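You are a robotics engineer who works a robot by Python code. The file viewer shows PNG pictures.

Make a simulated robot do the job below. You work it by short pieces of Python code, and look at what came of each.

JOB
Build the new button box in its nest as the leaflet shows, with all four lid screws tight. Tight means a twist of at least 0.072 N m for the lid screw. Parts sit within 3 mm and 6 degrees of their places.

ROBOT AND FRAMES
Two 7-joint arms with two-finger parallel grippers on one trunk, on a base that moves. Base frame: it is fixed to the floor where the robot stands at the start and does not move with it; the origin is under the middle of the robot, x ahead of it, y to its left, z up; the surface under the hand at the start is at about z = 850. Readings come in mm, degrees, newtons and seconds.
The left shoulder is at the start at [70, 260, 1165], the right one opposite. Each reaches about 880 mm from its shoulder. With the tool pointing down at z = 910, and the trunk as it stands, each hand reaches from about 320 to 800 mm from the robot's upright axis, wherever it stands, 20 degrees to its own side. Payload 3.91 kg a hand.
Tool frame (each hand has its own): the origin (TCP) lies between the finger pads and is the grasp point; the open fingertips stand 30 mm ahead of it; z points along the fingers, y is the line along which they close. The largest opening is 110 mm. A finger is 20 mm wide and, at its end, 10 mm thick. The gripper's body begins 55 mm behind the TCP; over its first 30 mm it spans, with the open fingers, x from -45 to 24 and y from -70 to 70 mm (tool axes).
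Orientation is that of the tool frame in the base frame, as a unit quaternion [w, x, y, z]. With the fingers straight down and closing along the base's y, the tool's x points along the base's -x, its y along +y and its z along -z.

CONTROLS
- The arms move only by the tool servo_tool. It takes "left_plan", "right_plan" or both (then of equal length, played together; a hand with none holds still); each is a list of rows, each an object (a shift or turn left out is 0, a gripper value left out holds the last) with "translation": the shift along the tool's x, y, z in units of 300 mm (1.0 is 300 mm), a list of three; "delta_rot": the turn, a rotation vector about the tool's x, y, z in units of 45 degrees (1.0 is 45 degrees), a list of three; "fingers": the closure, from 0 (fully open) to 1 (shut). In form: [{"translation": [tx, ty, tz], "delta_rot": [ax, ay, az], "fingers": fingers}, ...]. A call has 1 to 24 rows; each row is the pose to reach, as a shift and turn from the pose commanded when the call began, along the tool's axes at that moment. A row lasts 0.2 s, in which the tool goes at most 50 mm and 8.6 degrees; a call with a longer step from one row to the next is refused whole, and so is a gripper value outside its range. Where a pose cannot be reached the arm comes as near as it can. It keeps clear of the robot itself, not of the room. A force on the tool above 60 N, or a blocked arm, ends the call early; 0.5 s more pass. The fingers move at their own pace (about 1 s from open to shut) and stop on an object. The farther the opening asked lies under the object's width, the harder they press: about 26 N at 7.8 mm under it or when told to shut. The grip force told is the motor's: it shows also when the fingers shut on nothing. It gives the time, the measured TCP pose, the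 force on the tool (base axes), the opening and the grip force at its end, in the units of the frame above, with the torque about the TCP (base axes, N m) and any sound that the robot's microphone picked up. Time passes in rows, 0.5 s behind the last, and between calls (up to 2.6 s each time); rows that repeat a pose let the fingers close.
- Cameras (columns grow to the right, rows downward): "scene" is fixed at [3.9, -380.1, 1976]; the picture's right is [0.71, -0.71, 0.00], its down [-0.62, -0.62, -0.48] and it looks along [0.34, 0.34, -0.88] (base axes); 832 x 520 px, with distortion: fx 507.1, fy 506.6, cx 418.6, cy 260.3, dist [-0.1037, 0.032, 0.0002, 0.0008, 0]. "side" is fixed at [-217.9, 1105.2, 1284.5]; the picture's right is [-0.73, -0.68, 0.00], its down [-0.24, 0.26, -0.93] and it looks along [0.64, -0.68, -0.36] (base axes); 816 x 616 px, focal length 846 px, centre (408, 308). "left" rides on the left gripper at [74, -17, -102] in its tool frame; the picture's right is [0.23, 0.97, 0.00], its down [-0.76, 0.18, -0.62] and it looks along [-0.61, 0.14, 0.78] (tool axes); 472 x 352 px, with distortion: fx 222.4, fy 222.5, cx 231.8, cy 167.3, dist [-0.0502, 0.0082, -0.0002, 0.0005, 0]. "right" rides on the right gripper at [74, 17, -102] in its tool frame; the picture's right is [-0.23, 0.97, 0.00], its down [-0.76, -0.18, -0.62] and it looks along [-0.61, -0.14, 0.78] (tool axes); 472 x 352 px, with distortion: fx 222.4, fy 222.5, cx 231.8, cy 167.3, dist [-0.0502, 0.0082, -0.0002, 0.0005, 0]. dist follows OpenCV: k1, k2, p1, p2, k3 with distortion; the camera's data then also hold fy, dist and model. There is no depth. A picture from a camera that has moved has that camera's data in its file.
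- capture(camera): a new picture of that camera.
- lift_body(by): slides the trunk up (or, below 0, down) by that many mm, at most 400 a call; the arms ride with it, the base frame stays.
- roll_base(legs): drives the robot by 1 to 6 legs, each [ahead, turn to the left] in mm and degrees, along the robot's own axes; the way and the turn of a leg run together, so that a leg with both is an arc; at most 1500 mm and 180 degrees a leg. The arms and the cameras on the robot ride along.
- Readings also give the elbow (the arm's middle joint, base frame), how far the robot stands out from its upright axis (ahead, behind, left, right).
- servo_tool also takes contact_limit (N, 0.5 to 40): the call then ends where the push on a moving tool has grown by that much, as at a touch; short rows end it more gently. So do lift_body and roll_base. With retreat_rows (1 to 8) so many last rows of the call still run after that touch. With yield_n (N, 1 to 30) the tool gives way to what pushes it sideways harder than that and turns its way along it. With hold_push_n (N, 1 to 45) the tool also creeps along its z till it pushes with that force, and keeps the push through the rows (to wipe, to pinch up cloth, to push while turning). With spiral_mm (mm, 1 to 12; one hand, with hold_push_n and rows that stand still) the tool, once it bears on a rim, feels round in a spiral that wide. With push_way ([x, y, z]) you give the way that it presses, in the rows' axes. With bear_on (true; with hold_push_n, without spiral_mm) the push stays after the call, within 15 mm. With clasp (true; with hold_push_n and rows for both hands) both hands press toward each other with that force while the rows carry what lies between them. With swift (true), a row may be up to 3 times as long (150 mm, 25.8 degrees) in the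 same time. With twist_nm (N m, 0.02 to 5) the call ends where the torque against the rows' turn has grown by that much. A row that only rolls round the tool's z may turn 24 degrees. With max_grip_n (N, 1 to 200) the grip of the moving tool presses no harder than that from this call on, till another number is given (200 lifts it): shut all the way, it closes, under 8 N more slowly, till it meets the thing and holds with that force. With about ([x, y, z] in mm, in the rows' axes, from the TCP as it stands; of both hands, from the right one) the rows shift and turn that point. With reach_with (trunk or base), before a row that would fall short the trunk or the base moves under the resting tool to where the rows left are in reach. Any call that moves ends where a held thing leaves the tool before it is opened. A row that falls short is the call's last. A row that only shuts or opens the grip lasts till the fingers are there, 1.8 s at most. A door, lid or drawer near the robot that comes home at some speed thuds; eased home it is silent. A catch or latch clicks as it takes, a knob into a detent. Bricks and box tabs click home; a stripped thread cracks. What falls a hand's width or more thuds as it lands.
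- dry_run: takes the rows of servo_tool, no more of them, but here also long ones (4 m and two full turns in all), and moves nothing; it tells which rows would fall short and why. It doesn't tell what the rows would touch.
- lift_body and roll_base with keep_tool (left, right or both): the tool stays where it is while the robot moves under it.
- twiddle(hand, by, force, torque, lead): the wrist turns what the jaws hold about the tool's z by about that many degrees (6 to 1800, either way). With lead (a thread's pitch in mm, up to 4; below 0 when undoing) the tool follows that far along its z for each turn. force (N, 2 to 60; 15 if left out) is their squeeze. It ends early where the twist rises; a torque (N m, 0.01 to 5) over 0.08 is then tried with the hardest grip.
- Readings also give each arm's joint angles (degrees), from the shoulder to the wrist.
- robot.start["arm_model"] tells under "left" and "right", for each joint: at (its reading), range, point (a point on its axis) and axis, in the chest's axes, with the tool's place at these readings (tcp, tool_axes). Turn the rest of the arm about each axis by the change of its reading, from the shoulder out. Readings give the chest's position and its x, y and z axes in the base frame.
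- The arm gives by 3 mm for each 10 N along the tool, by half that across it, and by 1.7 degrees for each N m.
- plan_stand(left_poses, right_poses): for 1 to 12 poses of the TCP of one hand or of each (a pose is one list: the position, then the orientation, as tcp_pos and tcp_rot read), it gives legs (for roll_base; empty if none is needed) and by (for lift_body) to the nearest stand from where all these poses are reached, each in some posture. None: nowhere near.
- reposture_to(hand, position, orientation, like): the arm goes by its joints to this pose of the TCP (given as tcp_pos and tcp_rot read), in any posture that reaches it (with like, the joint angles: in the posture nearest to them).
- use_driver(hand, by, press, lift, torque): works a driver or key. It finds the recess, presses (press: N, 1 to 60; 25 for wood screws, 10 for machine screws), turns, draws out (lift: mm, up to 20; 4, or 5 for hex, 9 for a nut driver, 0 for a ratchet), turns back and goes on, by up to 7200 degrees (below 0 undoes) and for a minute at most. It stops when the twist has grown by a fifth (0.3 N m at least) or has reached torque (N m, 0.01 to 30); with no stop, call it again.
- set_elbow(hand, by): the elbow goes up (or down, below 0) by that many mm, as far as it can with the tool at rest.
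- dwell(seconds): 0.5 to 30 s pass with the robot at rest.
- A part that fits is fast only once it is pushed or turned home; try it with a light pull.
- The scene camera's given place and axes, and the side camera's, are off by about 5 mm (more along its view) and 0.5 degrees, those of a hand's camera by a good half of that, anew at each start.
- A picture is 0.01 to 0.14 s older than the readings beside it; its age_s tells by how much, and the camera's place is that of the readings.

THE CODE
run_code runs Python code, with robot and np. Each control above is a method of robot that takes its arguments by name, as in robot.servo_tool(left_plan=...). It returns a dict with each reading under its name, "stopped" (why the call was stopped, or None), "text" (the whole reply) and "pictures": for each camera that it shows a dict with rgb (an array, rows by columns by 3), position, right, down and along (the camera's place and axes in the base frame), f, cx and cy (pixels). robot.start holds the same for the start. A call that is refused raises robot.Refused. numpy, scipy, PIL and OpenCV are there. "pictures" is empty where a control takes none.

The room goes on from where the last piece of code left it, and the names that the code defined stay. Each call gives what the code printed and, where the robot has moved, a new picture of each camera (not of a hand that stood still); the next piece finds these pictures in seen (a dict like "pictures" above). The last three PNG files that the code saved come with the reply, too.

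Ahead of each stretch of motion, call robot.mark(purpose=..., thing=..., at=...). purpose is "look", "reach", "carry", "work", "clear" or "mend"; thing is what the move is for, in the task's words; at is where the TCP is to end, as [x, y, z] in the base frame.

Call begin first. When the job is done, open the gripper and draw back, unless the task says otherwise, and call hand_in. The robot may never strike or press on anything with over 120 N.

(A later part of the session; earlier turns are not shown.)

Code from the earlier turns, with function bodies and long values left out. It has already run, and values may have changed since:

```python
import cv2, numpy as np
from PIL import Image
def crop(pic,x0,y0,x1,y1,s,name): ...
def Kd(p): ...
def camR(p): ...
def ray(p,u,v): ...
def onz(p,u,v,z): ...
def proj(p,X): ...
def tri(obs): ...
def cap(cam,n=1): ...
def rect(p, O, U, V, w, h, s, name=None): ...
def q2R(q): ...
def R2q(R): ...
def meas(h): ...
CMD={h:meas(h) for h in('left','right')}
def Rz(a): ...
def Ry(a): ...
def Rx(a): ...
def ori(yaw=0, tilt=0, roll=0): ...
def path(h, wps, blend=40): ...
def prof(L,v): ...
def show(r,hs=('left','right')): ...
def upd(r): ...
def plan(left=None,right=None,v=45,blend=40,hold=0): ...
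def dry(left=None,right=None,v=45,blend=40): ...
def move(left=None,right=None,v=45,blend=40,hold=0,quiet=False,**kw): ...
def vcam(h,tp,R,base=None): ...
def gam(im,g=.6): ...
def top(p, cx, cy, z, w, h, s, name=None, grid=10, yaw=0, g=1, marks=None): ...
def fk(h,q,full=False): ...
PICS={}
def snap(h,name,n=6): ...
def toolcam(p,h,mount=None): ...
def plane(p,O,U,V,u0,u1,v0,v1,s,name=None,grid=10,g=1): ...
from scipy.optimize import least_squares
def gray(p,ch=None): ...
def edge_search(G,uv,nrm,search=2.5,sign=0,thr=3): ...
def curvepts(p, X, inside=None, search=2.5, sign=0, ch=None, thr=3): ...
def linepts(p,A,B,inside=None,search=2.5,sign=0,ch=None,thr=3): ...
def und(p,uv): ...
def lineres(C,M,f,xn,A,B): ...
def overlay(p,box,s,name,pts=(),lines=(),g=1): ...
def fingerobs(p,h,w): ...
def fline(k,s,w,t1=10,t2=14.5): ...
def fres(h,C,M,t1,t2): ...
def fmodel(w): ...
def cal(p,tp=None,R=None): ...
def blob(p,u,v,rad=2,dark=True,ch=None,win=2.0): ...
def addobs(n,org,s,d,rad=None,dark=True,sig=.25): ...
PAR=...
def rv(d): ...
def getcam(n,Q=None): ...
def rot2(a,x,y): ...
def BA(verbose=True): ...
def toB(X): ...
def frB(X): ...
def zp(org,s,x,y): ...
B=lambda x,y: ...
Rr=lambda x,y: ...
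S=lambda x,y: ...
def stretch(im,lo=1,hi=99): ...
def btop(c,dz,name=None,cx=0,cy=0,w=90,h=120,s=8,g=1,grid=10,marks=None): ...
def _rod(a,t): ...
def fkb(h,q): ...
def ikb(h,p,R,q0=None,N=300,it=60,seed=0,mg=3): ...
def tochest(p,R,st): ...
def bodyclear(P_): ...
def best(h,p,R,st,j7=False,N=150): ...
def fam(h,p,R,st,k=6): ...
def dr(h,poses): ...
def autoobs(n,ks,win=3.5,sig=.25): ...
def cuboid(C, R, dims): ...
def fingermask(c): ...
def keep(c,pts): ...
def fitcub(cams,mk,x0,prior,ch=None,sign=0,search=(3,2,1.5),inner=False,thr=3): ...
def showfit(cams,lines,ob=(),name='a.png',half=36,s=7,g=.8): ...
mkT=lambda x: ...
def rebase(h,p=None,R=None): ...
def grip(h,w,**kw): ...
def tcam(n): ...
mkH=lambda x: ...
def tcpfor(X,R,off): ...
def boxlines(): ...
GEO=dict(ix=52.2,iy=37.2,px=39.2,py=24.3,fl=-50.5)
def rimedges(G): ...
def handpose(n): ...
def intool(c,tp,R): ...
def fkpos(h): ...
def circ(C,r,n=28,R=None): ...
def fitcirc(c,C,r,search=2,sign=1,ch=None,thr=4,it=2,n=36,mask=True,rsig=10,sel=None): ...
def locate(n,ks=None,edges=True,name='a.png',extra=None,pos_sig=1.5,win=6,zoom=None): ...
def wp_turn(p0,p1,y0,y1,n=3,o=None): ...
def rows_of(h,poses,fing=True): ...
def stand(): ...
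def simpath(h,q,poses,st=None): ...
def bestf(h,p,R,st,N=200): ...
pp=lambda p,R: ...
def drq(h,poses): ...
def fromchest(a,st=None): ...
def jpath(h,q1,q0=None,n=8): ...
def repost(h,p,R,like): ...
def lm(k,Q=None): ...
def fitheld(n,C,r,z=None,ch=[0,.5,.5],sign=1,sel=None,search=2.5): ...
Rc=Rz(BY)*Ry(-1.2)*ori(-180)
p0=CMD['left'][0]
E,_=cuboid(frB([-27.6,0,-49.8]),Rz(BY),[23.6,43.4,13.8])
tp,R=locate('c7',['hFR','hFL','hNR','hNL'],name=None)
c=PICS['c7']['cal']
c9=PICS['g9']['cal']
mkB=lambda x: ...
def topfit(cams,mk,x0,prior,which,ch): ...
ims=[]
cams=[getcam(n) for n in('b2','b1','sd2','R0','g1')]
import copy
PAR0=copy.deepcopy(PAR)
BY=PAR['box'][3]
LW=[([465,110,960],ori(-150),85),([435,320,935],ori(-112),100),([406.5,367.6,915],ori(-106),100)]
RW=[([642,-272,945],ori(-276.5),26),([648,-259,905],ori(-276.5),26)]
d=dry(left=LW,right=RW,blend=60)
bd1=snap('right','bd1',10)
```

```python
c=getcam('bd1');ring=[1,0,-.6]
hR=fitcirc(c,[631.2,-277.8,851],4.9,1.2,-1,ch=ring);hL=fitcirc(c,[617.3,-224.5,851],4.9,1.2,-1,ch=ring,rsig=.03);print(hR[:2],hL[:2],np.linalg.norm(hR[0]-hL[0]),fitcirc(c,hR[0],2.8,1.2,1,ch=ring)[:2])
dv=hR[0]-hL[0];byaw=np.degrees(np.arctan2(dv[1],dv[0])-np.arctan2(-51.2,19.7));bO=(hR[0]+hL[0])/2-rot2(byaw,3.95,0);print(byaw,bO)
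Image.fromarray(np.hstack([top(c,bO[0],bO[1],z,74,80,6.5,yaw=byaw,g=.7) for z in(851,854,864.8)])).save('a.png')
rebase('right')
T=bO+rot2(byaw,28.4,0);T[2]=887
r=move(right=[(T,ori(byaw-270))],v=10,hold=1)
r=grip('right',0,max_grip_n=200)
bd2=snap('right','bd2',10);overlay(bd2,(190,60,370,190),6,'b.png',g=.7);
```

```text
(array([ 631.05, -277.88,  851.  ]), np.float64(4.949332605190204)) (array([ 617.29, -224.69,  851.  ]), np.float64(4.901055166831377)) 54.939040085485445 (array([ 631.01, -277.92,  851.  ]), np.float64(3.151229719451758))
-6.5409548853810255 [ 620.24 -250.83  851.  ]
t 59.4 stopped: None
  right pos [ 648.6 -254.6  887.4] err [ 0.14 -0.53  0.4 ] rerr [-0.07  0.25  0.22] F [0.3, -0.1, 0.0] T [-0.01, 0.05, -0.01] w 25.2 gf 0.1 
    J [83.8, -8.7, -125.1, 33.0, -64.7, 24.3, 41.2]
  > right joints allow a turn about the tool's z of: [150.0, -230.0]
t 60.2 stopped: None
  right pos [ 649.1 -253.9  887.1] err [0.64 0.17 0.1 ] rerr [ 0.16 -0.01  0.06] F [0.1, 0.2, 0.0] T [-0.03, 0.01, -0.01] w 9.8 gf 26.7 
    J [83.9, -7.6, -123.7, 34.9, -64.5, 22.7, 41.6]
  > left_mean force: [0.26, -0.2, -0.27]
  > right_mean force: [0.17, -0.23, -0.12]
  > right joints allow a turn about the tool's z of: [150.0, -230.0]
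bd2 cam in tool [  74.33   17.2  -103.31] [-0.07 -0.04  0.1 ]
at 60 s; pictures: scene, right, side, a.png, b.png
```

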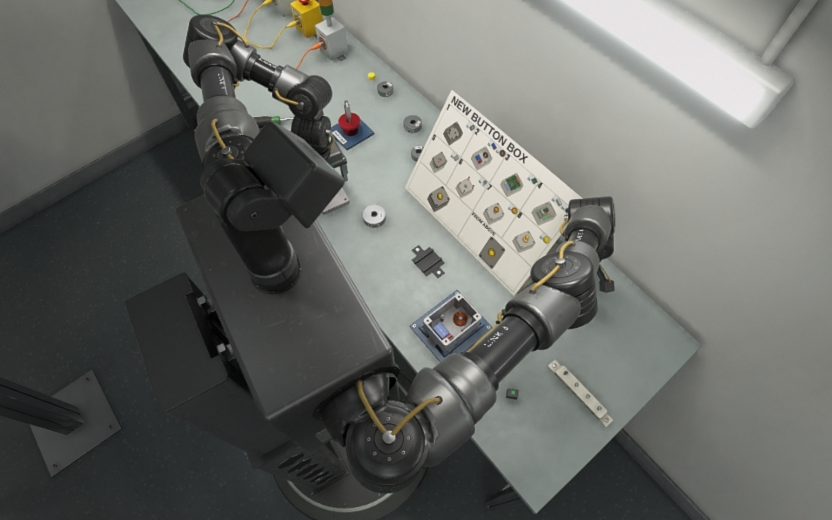

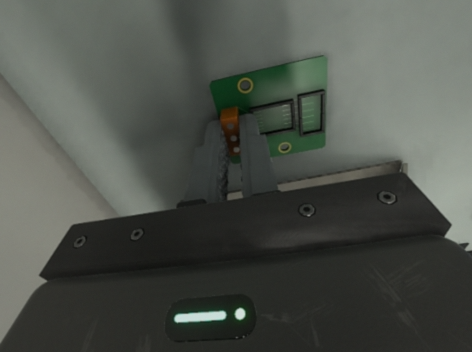

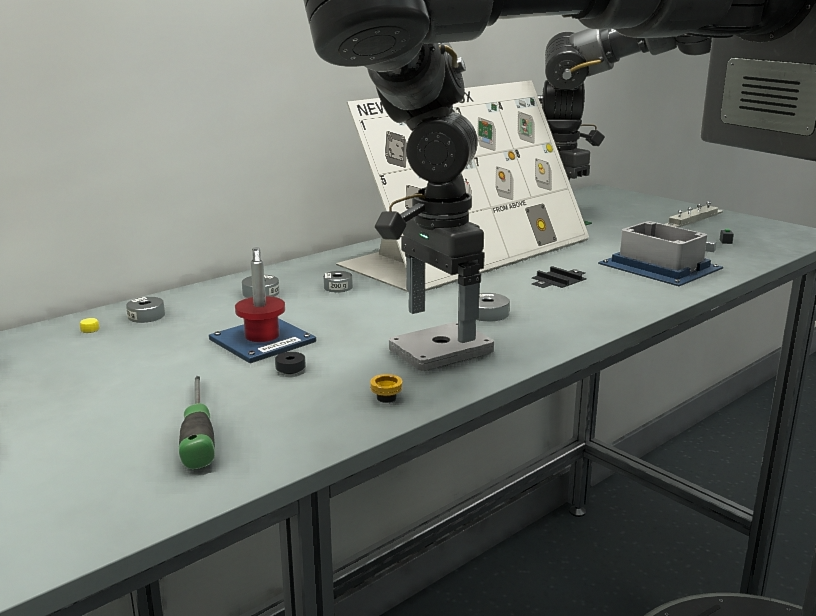

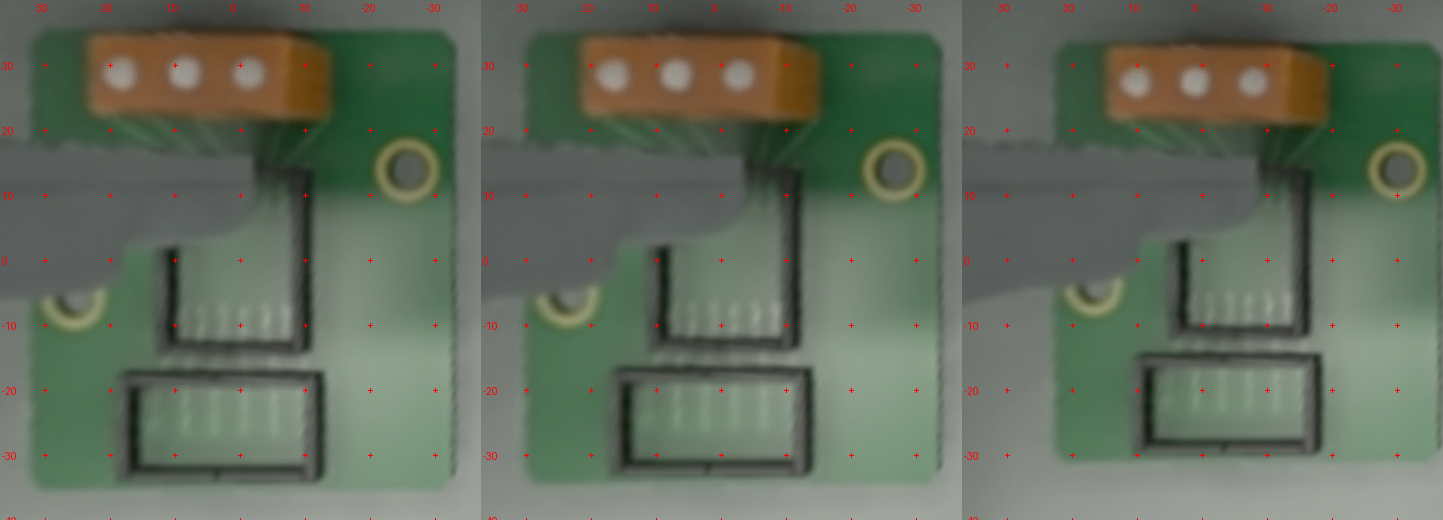

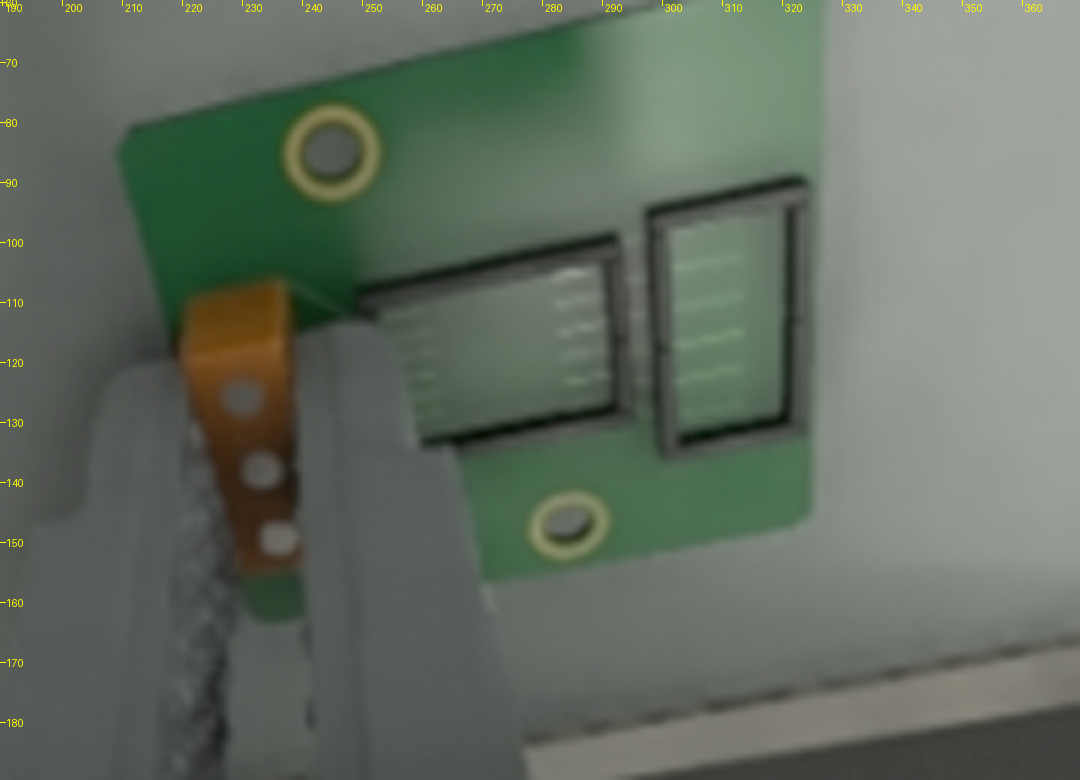

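```python
Rbd=ori(BY-270)
RW=[([640,-268,925],ori(byaw-270)),([530,-260,965],Rbd),(frB([28.3,-5,70]),Rbd),(frB([28.3,0,48]),Rbd)]
d=dry(right=RW);assert 'every row' in d['text']
robot.mark(purpose='carry',thing='circuit board',at=frB([28.3,0,8]).tolist())
r=move(right=RW,v=40,hold=1)
snap('right','bd3',10);tp,R=locate('bd3')
def boardpose(n,x0=None):
    # pose of board frame (top face) in tool frame
    c=tcam(n);x=np.array(x0 if x0 is not None else [0,28.3,36.2,0,0,0.]);xp=x.copy();R0b=ori(-270).inv()
    mk=lambda x:(x[:3],rv(x[3:])*R0b);H=np.array([[13.8,-25.63,0],[-5.9,25.63,0]])
    for it in range(3):
        C,Rm=mk(x);ob=[];eo=[]
        for X in H:
            f_=fitcirc(c,C+Rm.apply(X),4.92,3 if it==0 else 1.2,-1,ch=ring,rsig=.05)
            if f_: ob.append((X,und(c,proj(c,f_[0]))[0,:2]))
        for A,B_ in(([-35,-28,0],[-35,-16,0]),([-35,21,0],[-35,29,0]),([35,-29,0],[35,-17,0]),([-31,32.4,0],[0,32.4,0])):
            pts=keep(c,linepts(c,C+Rm.apply(A),C+Rm.apply(B_),C,2,-1,[-.5,1,-.5],2))
            if len(pts)>3 and it: eo.append((A,B_,und(c,pts)))
        M=camR(c)
        def f(x):
            C,Rm=mk(x);r=[]
            for X,xy in ob: Y=(C+Rm.apply(X)-c['position'])@M;r.append((Y[:2]/Y[2]-xy)*222/.15)
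            for A,B_,xn in eo: r.append(lineres(c['position'],M,222,xn,C+Rm.apply(A),C+Rm.apply(B_))/(.7*np.sqrt(len(xn))))
            return np.r_[np.concatenate(r),(x-xp)/[3,1,1,.7,.7,2]]
        x=least_squares(f,x,loss='soft_l1').x
    print('board in tool',x);C,Rm=mk(x);return C,Rm,C+Rm.apply(H)
boardpose('bd2');Cb,Rbo,Hb=boardpose('bd3');print('holes in box',toB(tp+R.apply(Hb)),'rot',np.degrees((Rz(-BY)*R*Rbo).as_rotvec()))
```

```text
10 rows: every row is in reach
t 62.9 stopped: None
  right pos [ 391.3 -134.5  954. ] err [ 0.19 -3.44  0.3 ] rerr [-0.01 -0.16 -0.22] F [0.1, -1.1, -0.1] T [0.01, -0.03, -0.01] w 9.8 gf 26.2 
    J [93.6, 1.1, -109.6, 118.1, -71.1, -5.8, 106.9]
  > right joints allow a turn about the tool's z of: [60.0, -280.0]
bd3 cam in tool [  73.36   18.34 -102.66] [-0.14  0.1  -0.01]
bd3 corr [-1.5  -1.5  -0.91  0.08  0.02  0.18] res {'hFR': 0.12, 'hNL': 0.35, 'hNR': 0.05} edges 10 
   true-cmd [-1.31 -4.94 -0.61] [ 0.07 -0.14 -0.04] true-fk [-1.71 -1.03 -0.39] tcp in box [27.48 -5.05 47.39]
board in tool [-0.2  27.15 35.49 -0.1   0.45  0.03]
board in tool [-0.17 27.17 35.47 -0.08  0.59  0.06]
holes in box [[ 14.15 -30.46  12.09]
 [ -5.46  20.84  11.62]] rot [-0.51 -0.05 -0.1 ]
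at 63 s; pictures: scene, right, side, a.png
```

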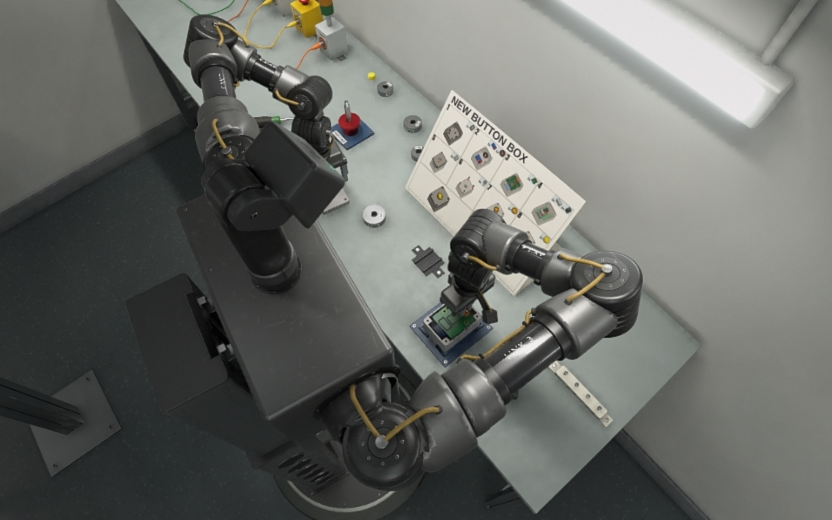

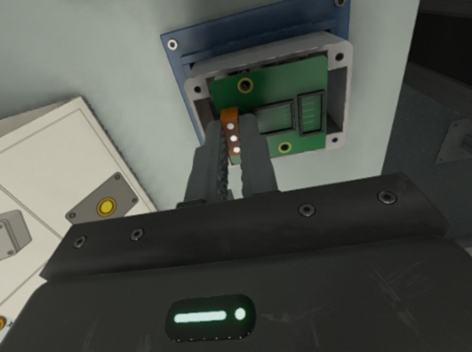

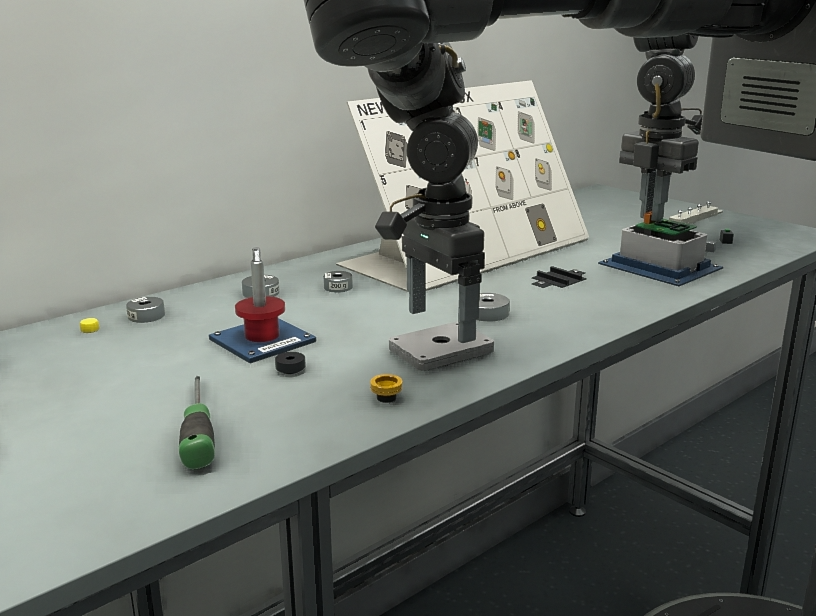

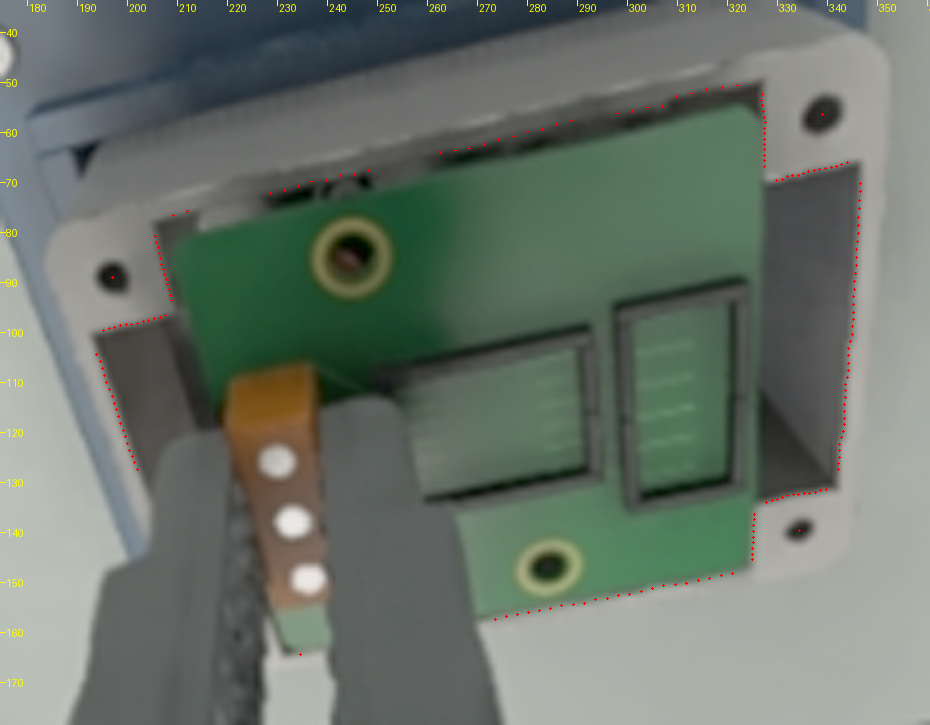

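```python
rebase('right',tp,R);Rbd=Rz(.1)*R
r=move(right=[(tcpfor(frB([0,-.5,6]),Rbd,Cb),Rbd),(tcpfor(frB([0,-.5,-16]),Rbd,Cb),Rbd)],v=8,hold=2,blend=3)
snap('right','bd4',10)
ed=[e for e in rimedges(GEO)]
tp,R=locate('bd4',edges=ed);Cb,Rbo,Hb=boardpose('bd4',[0,27.3,35.5,0,0,0]);print('holes in box',toB(tp+R.apply(Hb)),'rot',np.degrees((Rz(-BY)*R*Rbo).as_rotvec()))
```

```text
t 64.5 stopped: None
  right pos [ 390.5 -127.1  927.3] err [0.66 4.53 2.06] rerr [-0.08 -0.02 -0.19] F [0.5, 0.2, -1.6] T [-0.01, -0.01, 0.0] w 9.8 gf 25.8 
    J [90.8, -0.5, -112.4, 115.2, -69.2, -8.6, 105.4]
  > left_mean force: [-0.22, 0.02, -0.2]
  > right_mean force: [0.11, -0.1, -0.25]
  > right joints allow a turn about the tool's z of: [70.0, -280.0]
bd4 cam in tool [  74.27   17.75 -103.16] [-0.14  0.07  0.06]
bd4 corr [-0.95 -2.37 -0.53  0.15  0.01  0.08] res {'hFR': 0.18, 'hNL': 0.04, 'hNR': 0.01} edges 10 
   true-cmd [-0.28  2.16  1.53] [ 0.07 -0.01 -0.11] true-fk [-1.18 -1.85  0.18] tcp in box [26.6   1.43 21.06]
board in tool [-0.15 27.17 35.43 -0.12  0.52  0.03]
holes in box [[ 13.28 -23.95 -14.26]
 [ -6.35  27.34 -14.59]] rot [-0.36 -0.01 -0.08]
at 65 s; pictures: scene, right, side, a.png
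```

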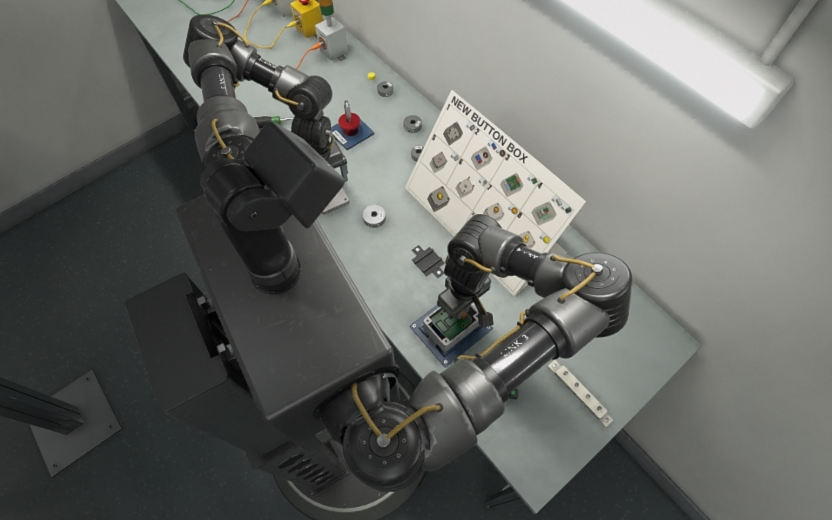

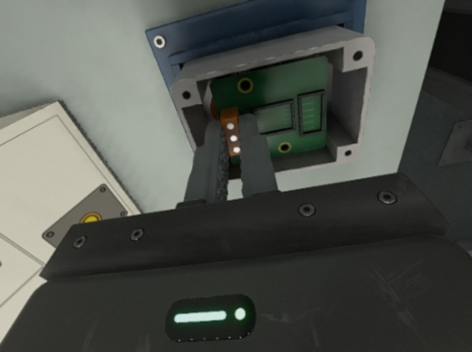

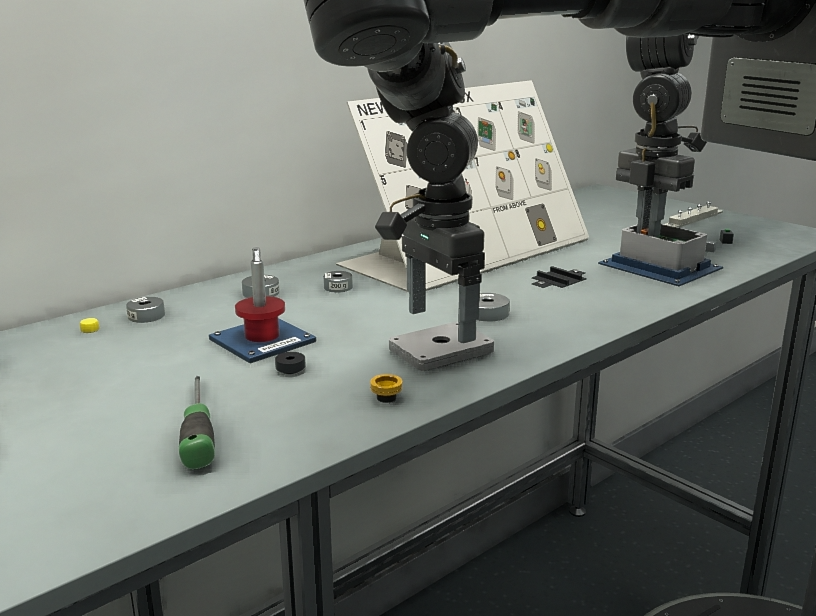

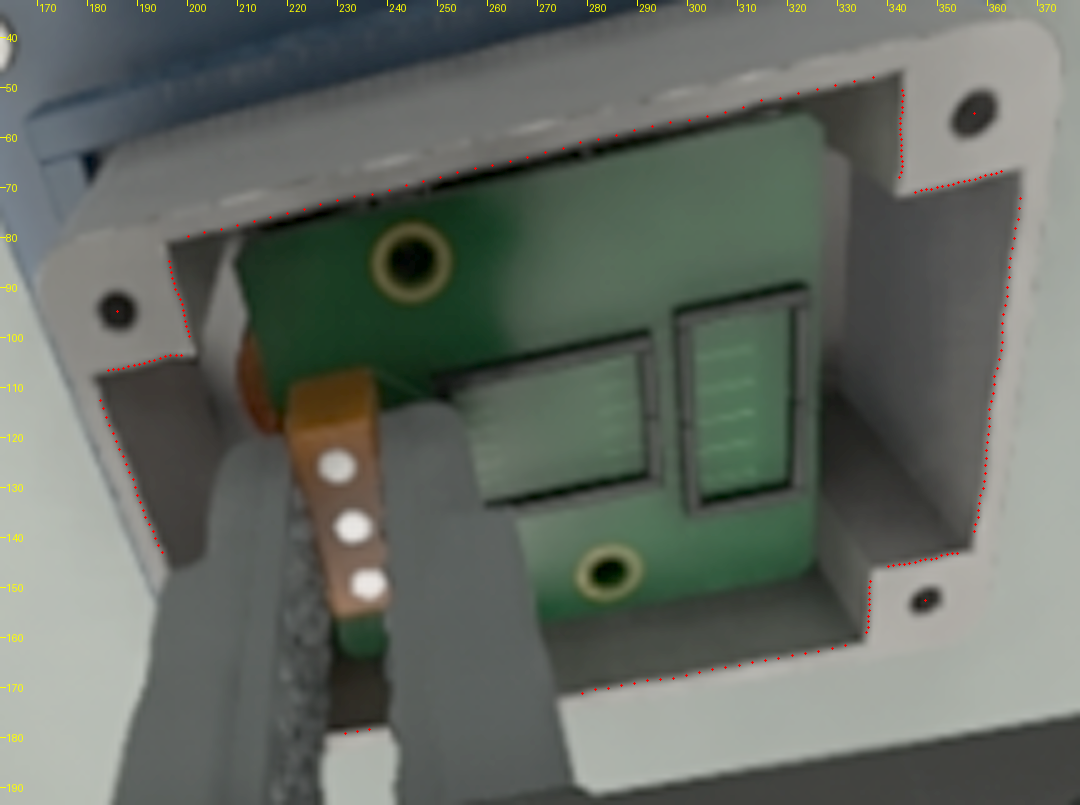

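```python
rebase('right',tp,Rbd)
r=move(right=[(tcpfor(frB([-.1,.25,-17]),Rbd,Cb),Rbd),(tcpfor(frB([-.1,.25,-32]),Rbd,Cb),Rbd)],v=2.5,hold=2,blend=1,contact_limit=6)
snap('right','bd5',10)
tp,R=locate('bd5');Cb2,Rbo,Hb=boardpose('bd5',[0,27.3,35.5,0,0,0]);print('holes in box',toB(tp+R.apply(Hb)),'rot',np.degrees((Rz(-BY)*R*Rbo).as_rotvec()))
```

```text
t 66.5 stopped: stopped in row 7 (right hand): the force on the tool changed by as much as was asked; the commanded pose now lies on the row's line, as far along as the tool got
  right pos [ 390.7 -128.8  915.7] err [0.89 2.05 6.51] rerr [-0.07  0.14 -0.19] F [-0.7, -0.8, -0.5] T [0.0, 0.01, 0.0] w 9.8 gf 25.6 
    J [89.5, -0.3, -113.2, 114.0, -68.8, -9.6, 104.0]
  > right joints allow a turn about the tool's z of: [70.0, -280.0]
  > stopped in row 7 (right hand): the force on the tool changed by as much as was asked; the commanded pose now lies on the row's line, as far along as the tool got
bd5 cam in tool [  74.8    16.18 -103.5 ] [-0.03  0.13 -0.04]
bd5 corr [-0.5  -2.83  0.03  0.06  0.    0.18] res {'hFR': 0.08, 'hNL': 0.05, 'hNR': 0.07} edges 10 
   true-cmd [-0.5  -2.83  0.03] [0.06 0.   0.18] true-fk [-1.59 -2.2  -0.34] tcp in box [27.45 -0.66 10.03]
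board in tool [-0.09 27.21 35.41 -0.13  0.27  0.06]
holes in box [[ 14.03 -26.19 -25.31]
 [ -5.65  25.07 -25.45]] rot [-0.21  0.14 -0.02]
at 66 s; pictures: scene, right, side, a.png
```

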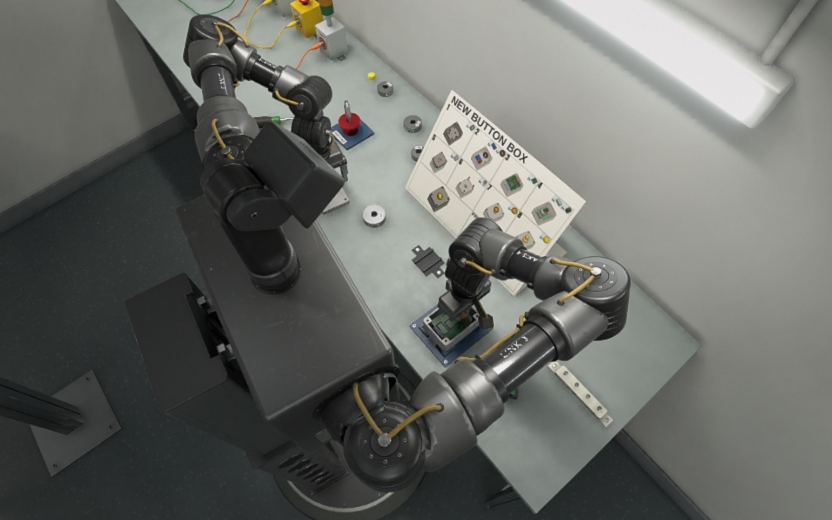

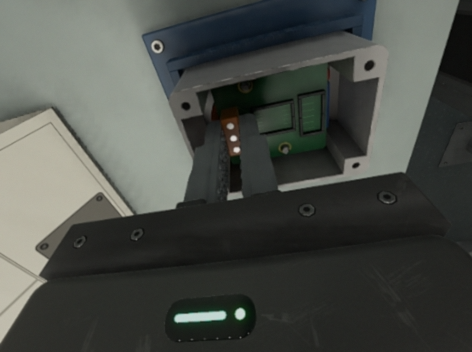

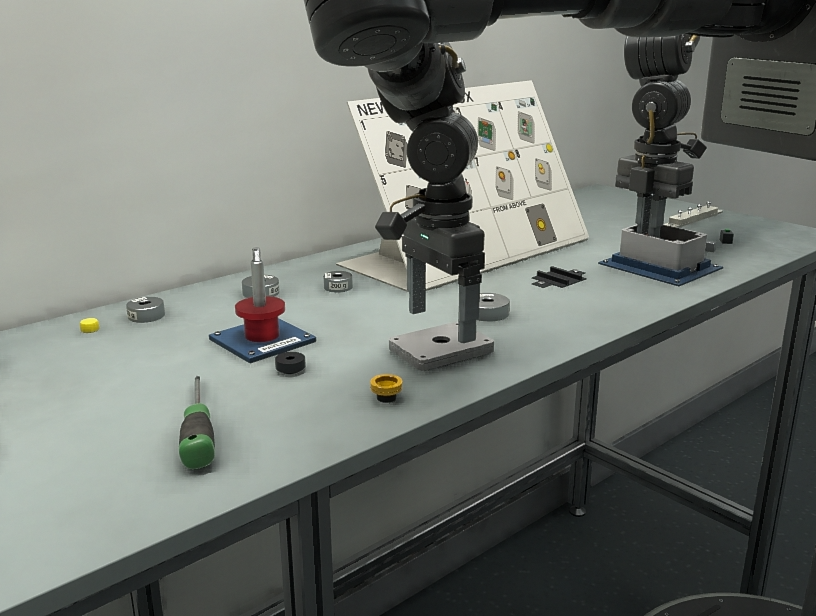

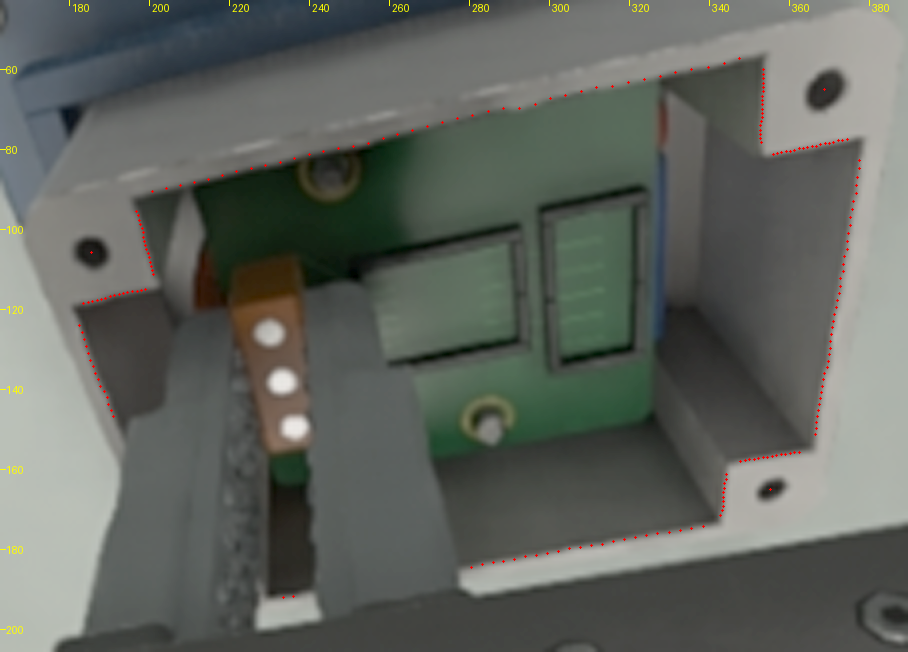

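```python
def mf(r,h): return np.array(r.get(h+'_mean force',r[h+'_contact_force']))
rebase('right',tp,R);pSeat=tp.copy()
robot.mark(purpose='work',thing='circuit board',at=tp.tolist())
r=move(right=[(tp+[0,.4,-4.5],R)],v=2,hold=3)
snap('right','bd6',6)
tp,R=locate('bd6',name=None);Cb2,Rbo,Hb=boardpose('bd6',[0,27.3,35.5,0,0,0]);print('holes in box',toB(tp+R.apply(Hb)),'rot',np.degrees((Rz(-BY)*R*Rbo).as_rotvec()))
Image.fromarray(np.hstack([overlay(PICS[n],(210,60,340,170),6,None,g=.7) for n in('bd5','bd6')])).save('a.png')
```

```text
t 67.9 stopped: None
  right pos [ 390.8 -128.6  915.4] err [0.6  2.63 4.17] rerr [-0.3   0.09 -0.1 ] F [1.1, -2.9, 11.9] T [-0.12, 0.17, 0.03] w 9.8 gf 25.7 
    J [89.4, -0.5, -113.2, 113.7, -69.0, -9.5, 104.0]
  > left_mean force: [0.15, 0.1, -0.1]
  > right_mean force: [1.31, -2.9, 11.3]
  > right joints allow a turn about the tool's z of: [70.0, -280.0]
bd6 cam in tool [  73.76   15.85 -102.46] [-0.05  0.02  0.09]
bd6 corr [-0.44 -2.84 -0.04  0.08  0.01  0.07] res {'hFR': 0.09, 'hNL': 0.04, 'hNR': 0.04} edges 10 
   true-cmd [ 0.16 -0.2   4.12] [-0.22  0.1  -0.03] true-fk [-0.68 -1.9   0.36] tcp in box [27.59 -0.46  9.65]
board in tool [-0.09 27.32 35.08 -0.24  0.25  0.02]
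holes in box [[ 14.01 -26.11 -25.29]
 [ -5.68  25.16 -25.54]] rot [-0.41  0.33 -0.01]
at 68 s; pictures: scene, side, a.png
```

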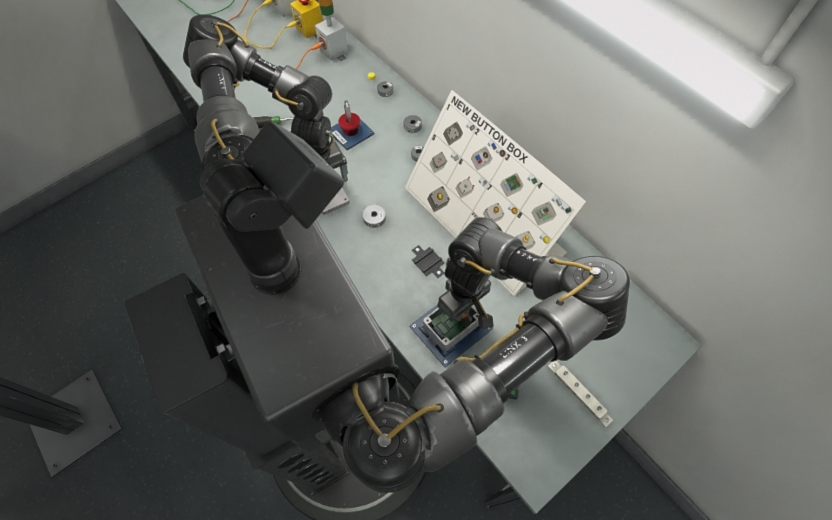

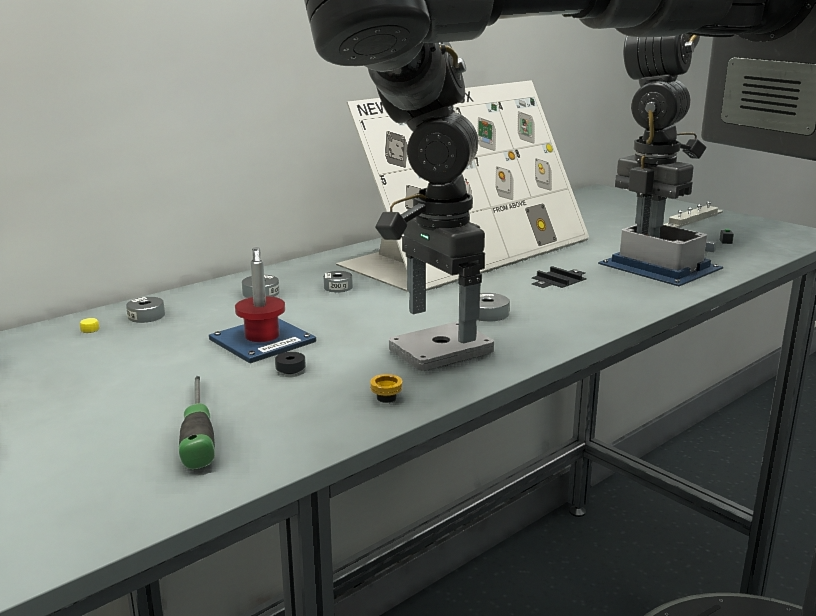

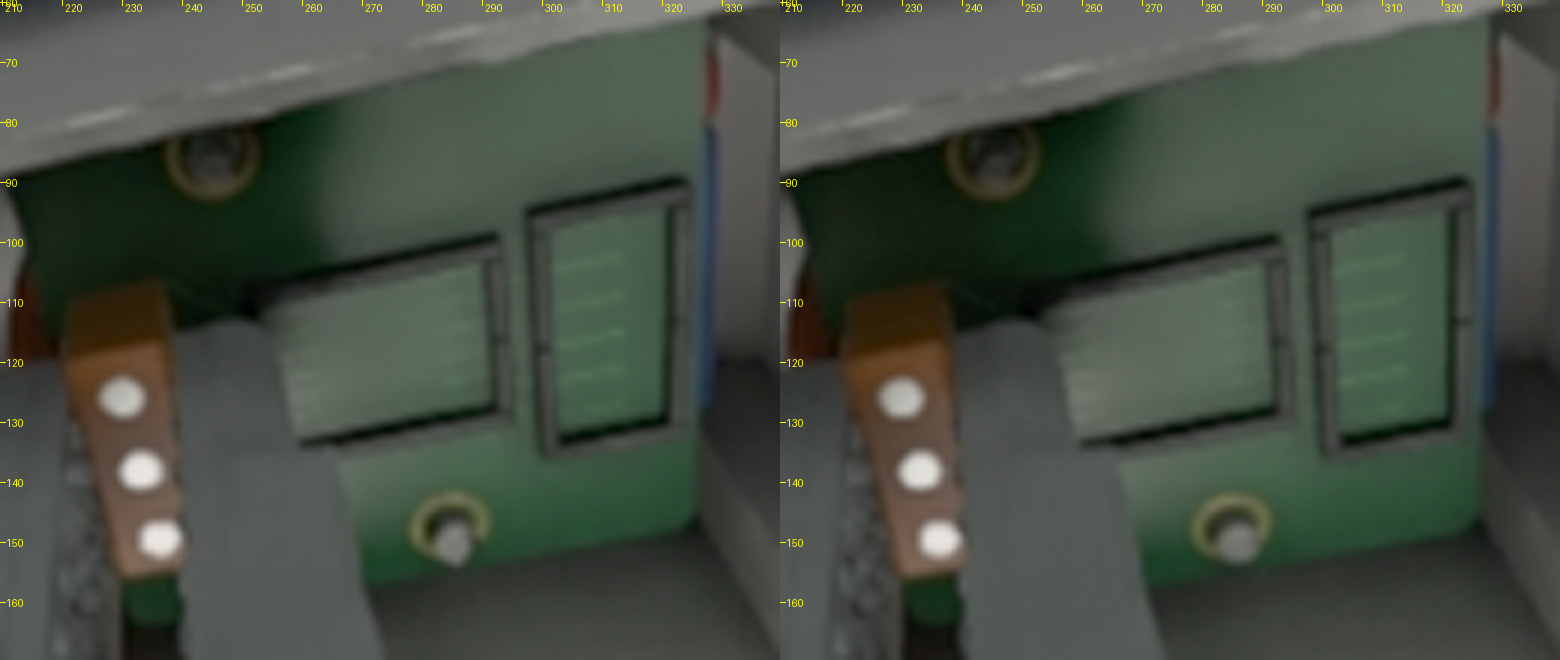

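```python
r=move(right=[(pSeat+[0,0,1.5],CMD['right'][1])],v=3,hold=3)
snap('right','bd7',6)
tp,R=locate('bd7',name=None);Cb2,Rbo,Hb=boardpose('bd7',[0,27.3,35.5,0,0,0]);print('holes in box',toB(tp+R.apply(Hb)),'rot',np.degrees((Rz(-BY)*R*Rbo).as_rotvec()))
for n in('bd5','bd6','bd7'): print(n,blob(PICS[n],157,47,2,win=4),PICS[n]['holes'])
```

```text
t 69.4 stopped: None
  right pos [ 391.1 -129.3  917.9] err [0.9  2.33 0.67] rerr [-0.23  0.01 -0.1 ] F [0.5, -0.9, -0.5] T [-0.01, 0.02, 0.0] w 9.8 gf 26.2 
    J [89.7, -0.4, -112.9, 114.3, -69.1, -9.4, 104.4]
  > left_mean force: [0.02, 0.48, -0.16]
  > right_mean force: [-0.04, -0.99, -0.8]
  > right joints allow a turn about the tool's z of: [70.0, -280.0]
bd7 cam in tool [  74.48   17.33 -105.29] [-0.02 -0.06  0.15]
bd7 corr [-1.08 -2.22  0.55  0.1  -0.04  0.15] res {'hFR': 0.12, 'hNL': 0.14, 'hNR': 0.29} edges 10 
   true-cmd [-0.18  0.12  1.22] [-0.12 -0.04  0.05] true-fk [-0.21 -2.45  0.6 ] tcp in box [27.26 -0.57 12.75]
board in tool [-0.11 27.3  34.94 -0.31  0.54  0.02]
holes in box [[ 13.82 -26.15 -22.01]
 [ -5.95  25.09 -22.44]] rot [-0.59  0.27  0.08]
bd5 (np.float64(155.875), np.float64(46.0)) {'hFR': array([185.46, 105.74]), 'hNL': array([355.37, 164.95]), 'hNR': array([368.82,  65.12])}
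bd6 (np.float64(155.75), np.float64(45.75)) {'hFR': array([185.46, 105.63]), 'hNL': array([355.93, 165.02]), 'hNR': array([369.32,  64.66])}
bd7 (np.float64(156.625), np.float64(45.0)) {'hFR': array([185.93, 103.4 ]), 'hNL': array([353.24, 162.45]), 'hNR': array([365.8 ,  63.93])}
at 69 s; pictures: scene, right, side
```

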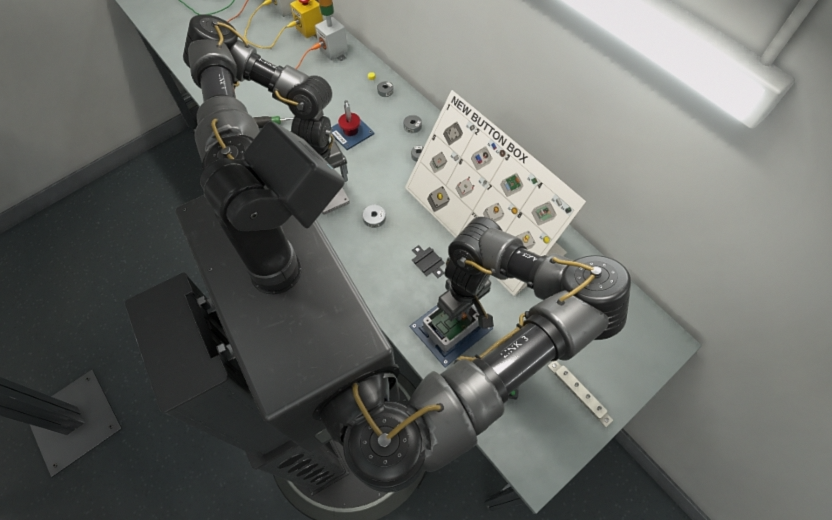

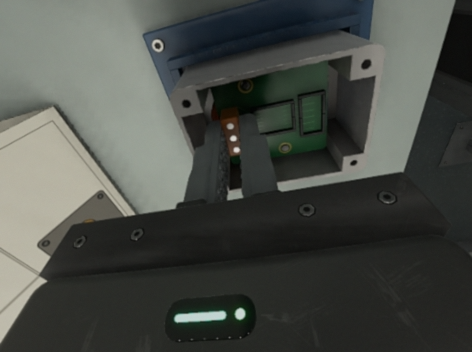

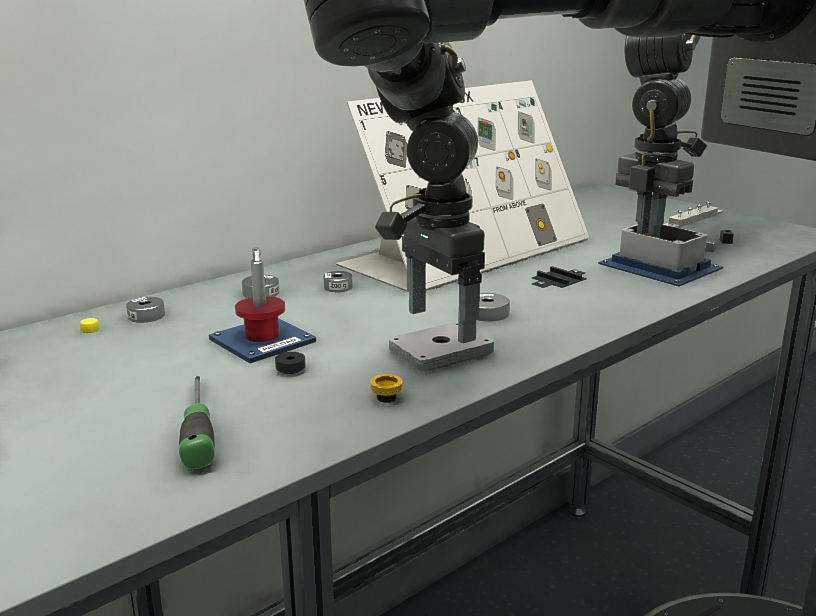

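```python
Pn=PAR;PAR=PAR0
ims=[]
for n in('b1','b2'):
    cc=getcam(n);cc=dict(cc);cc['rgb']=np.clip((cc['rgb'].astype(float)-35)*(2.6 if n=='b1' else 1.8),0,255).astype(np.uint8)
    for z in(-30,-28,-26):
        f_=fitcirc(cc,frB([-5.9,25.6,z]),4.3,1.3,-1,sel=None,rsig=.3);print(n,z,toB(f_[0]),f_[1])
    ims.append(btop(cc,-28,cx=-5.9,cy=25.6,w=24,h=24,s=16,grid=5))
for n in('g3','g6'):
    cc=getcam(n) if n=='g3' else getcam(n);cc=dict(cc);cc['rgb']=np.clip((cc['rgb'].astype(float)-20)*2.6,0,255).astype(np.uint8);ims.append(btop(cc,-28,cx=13.8,cy=-25.6,w=24,h=24,s=16,grid=5))
PAR=Pn
c=tcam('bd2');C2,R2,H2=boardpose('bd2',[0,27.3,35.5,0,0,0])
im2=[plane(c,H2[1],[0,1,0],[-1,0,0],-12,12,-12,12,16,grid=5),plane(c,H2[0],[0,1,0],[-1,0,0],-12,12,-12,12,16,grid=5),plane(tcam('bd6'),H2[1],[0,1,0],[-1,0,0],-12,12,-12,12,16,grid=5,g=.6),plane(tcam('bd7'),H2[1],[0,1,0],[-1,0,0],-12,12,-12,12,16,grid=5,g=.6)]
Image.fromarray(np.vstack([np.hstack(ims),np.hstack(im2)])).save('a.png')
```

```text
b1 -30 [ -5.96  26.11 -30.  ] 4.325234547570998
b1 -28 [ -6.29  25.91 -28.  ] 4.287930698563743
b1 -26 [ -6.62  25.7  -26.  ] 4.2507916748719206
b2 -30 [ -6.2   26.01 -30.  ] 4.334825890568107
b2 -28 [ -6.81  25.07 -28.  ] 4.3071802407013156
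b2 -26 [ -6.5   25.74 -26.  ] 4.38484298511823
board in tool [-0.1  27.14 35.29 -0.04  0.58  0.05]
at 69 s; pictures: a.png
```

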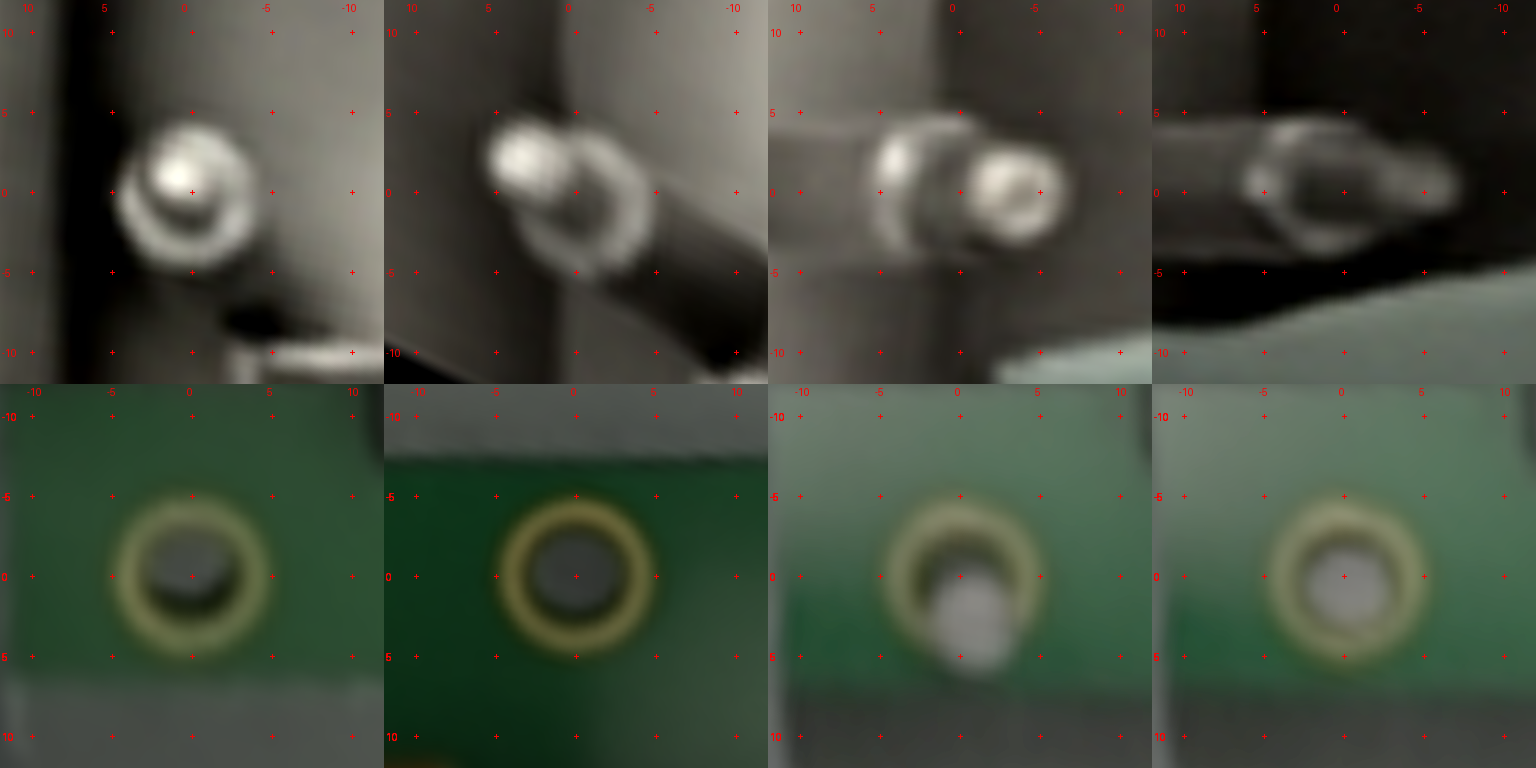

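```python
r=move(right=[(pSeat+[0,.3,-.5],CMD['right'][1]),(pSeat+[.1,-.3,-8.5],CMD['right'][1])],v=2,hold=3,blend=1)
snap('right','bd8',6)
tp,R=locate('bd8',name=None);Cb2,Rbo,Hb=boardpose('bd8',[0,27.3,35.5,0,0,0]);print('holes in box',toB(tp+R.apply(Hb)),'rot',np.degrees((Rz(-BY)*R*Rbo).as_rotvec()))
Image.fromarray(np.hstack([overlay(PICS[n],(210,60,340,170),6,None,g=.7) for n in('bd6','bd8')])).save('a.png')
```

```text
t 71.5 stopped: None
  right pos [ 391.4 -128.1  914.1] err [1.1  3.83 6.87] rerr [-0.45  0.42 -0.1 ] F [1.1, -1.7, 17.6] T [-0.24, 0.27, 0.01] w 10.0 gf 26.0 
    J [89.2, -0.6, -113.2, 113.4, -69.2, -9.3, 103.7]
  > left_mean force: [0.15, -0.21, 0.02]
  > right_mean force: [0.86, -2.09, 18.76]
  > right joints allow a turn about the tool's z of: [70.0, -280.0]
bd8 cam in tool [  75.16   18.13 -104.13] [0.3  0.09 0.  ]
bd8 corr [-1.16 -3.42  0.45  0.04 -0.07  0.26] res {'hFR': 0.24, 'hNL': 0.27, 'hNR': 0.19} edges 10 
   true-cmd [-0.06  0.42  7.31] [-0.41  0.35  0.16] true-fk [ 0.43 -2.37  0.03] tcp in box [27.48 -0.54  8.84]
board in tool [ 0.36 27.59 33.6  -0.53  0.28  0.2 ]
holes in box [[ 13.5  -26.85 -24.5 ]
 [ -6.19  24.41 -24.81]] rot [-0.66  0.84 -0.01]
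at 72 s; pictures: scene, right, side, a.png
```

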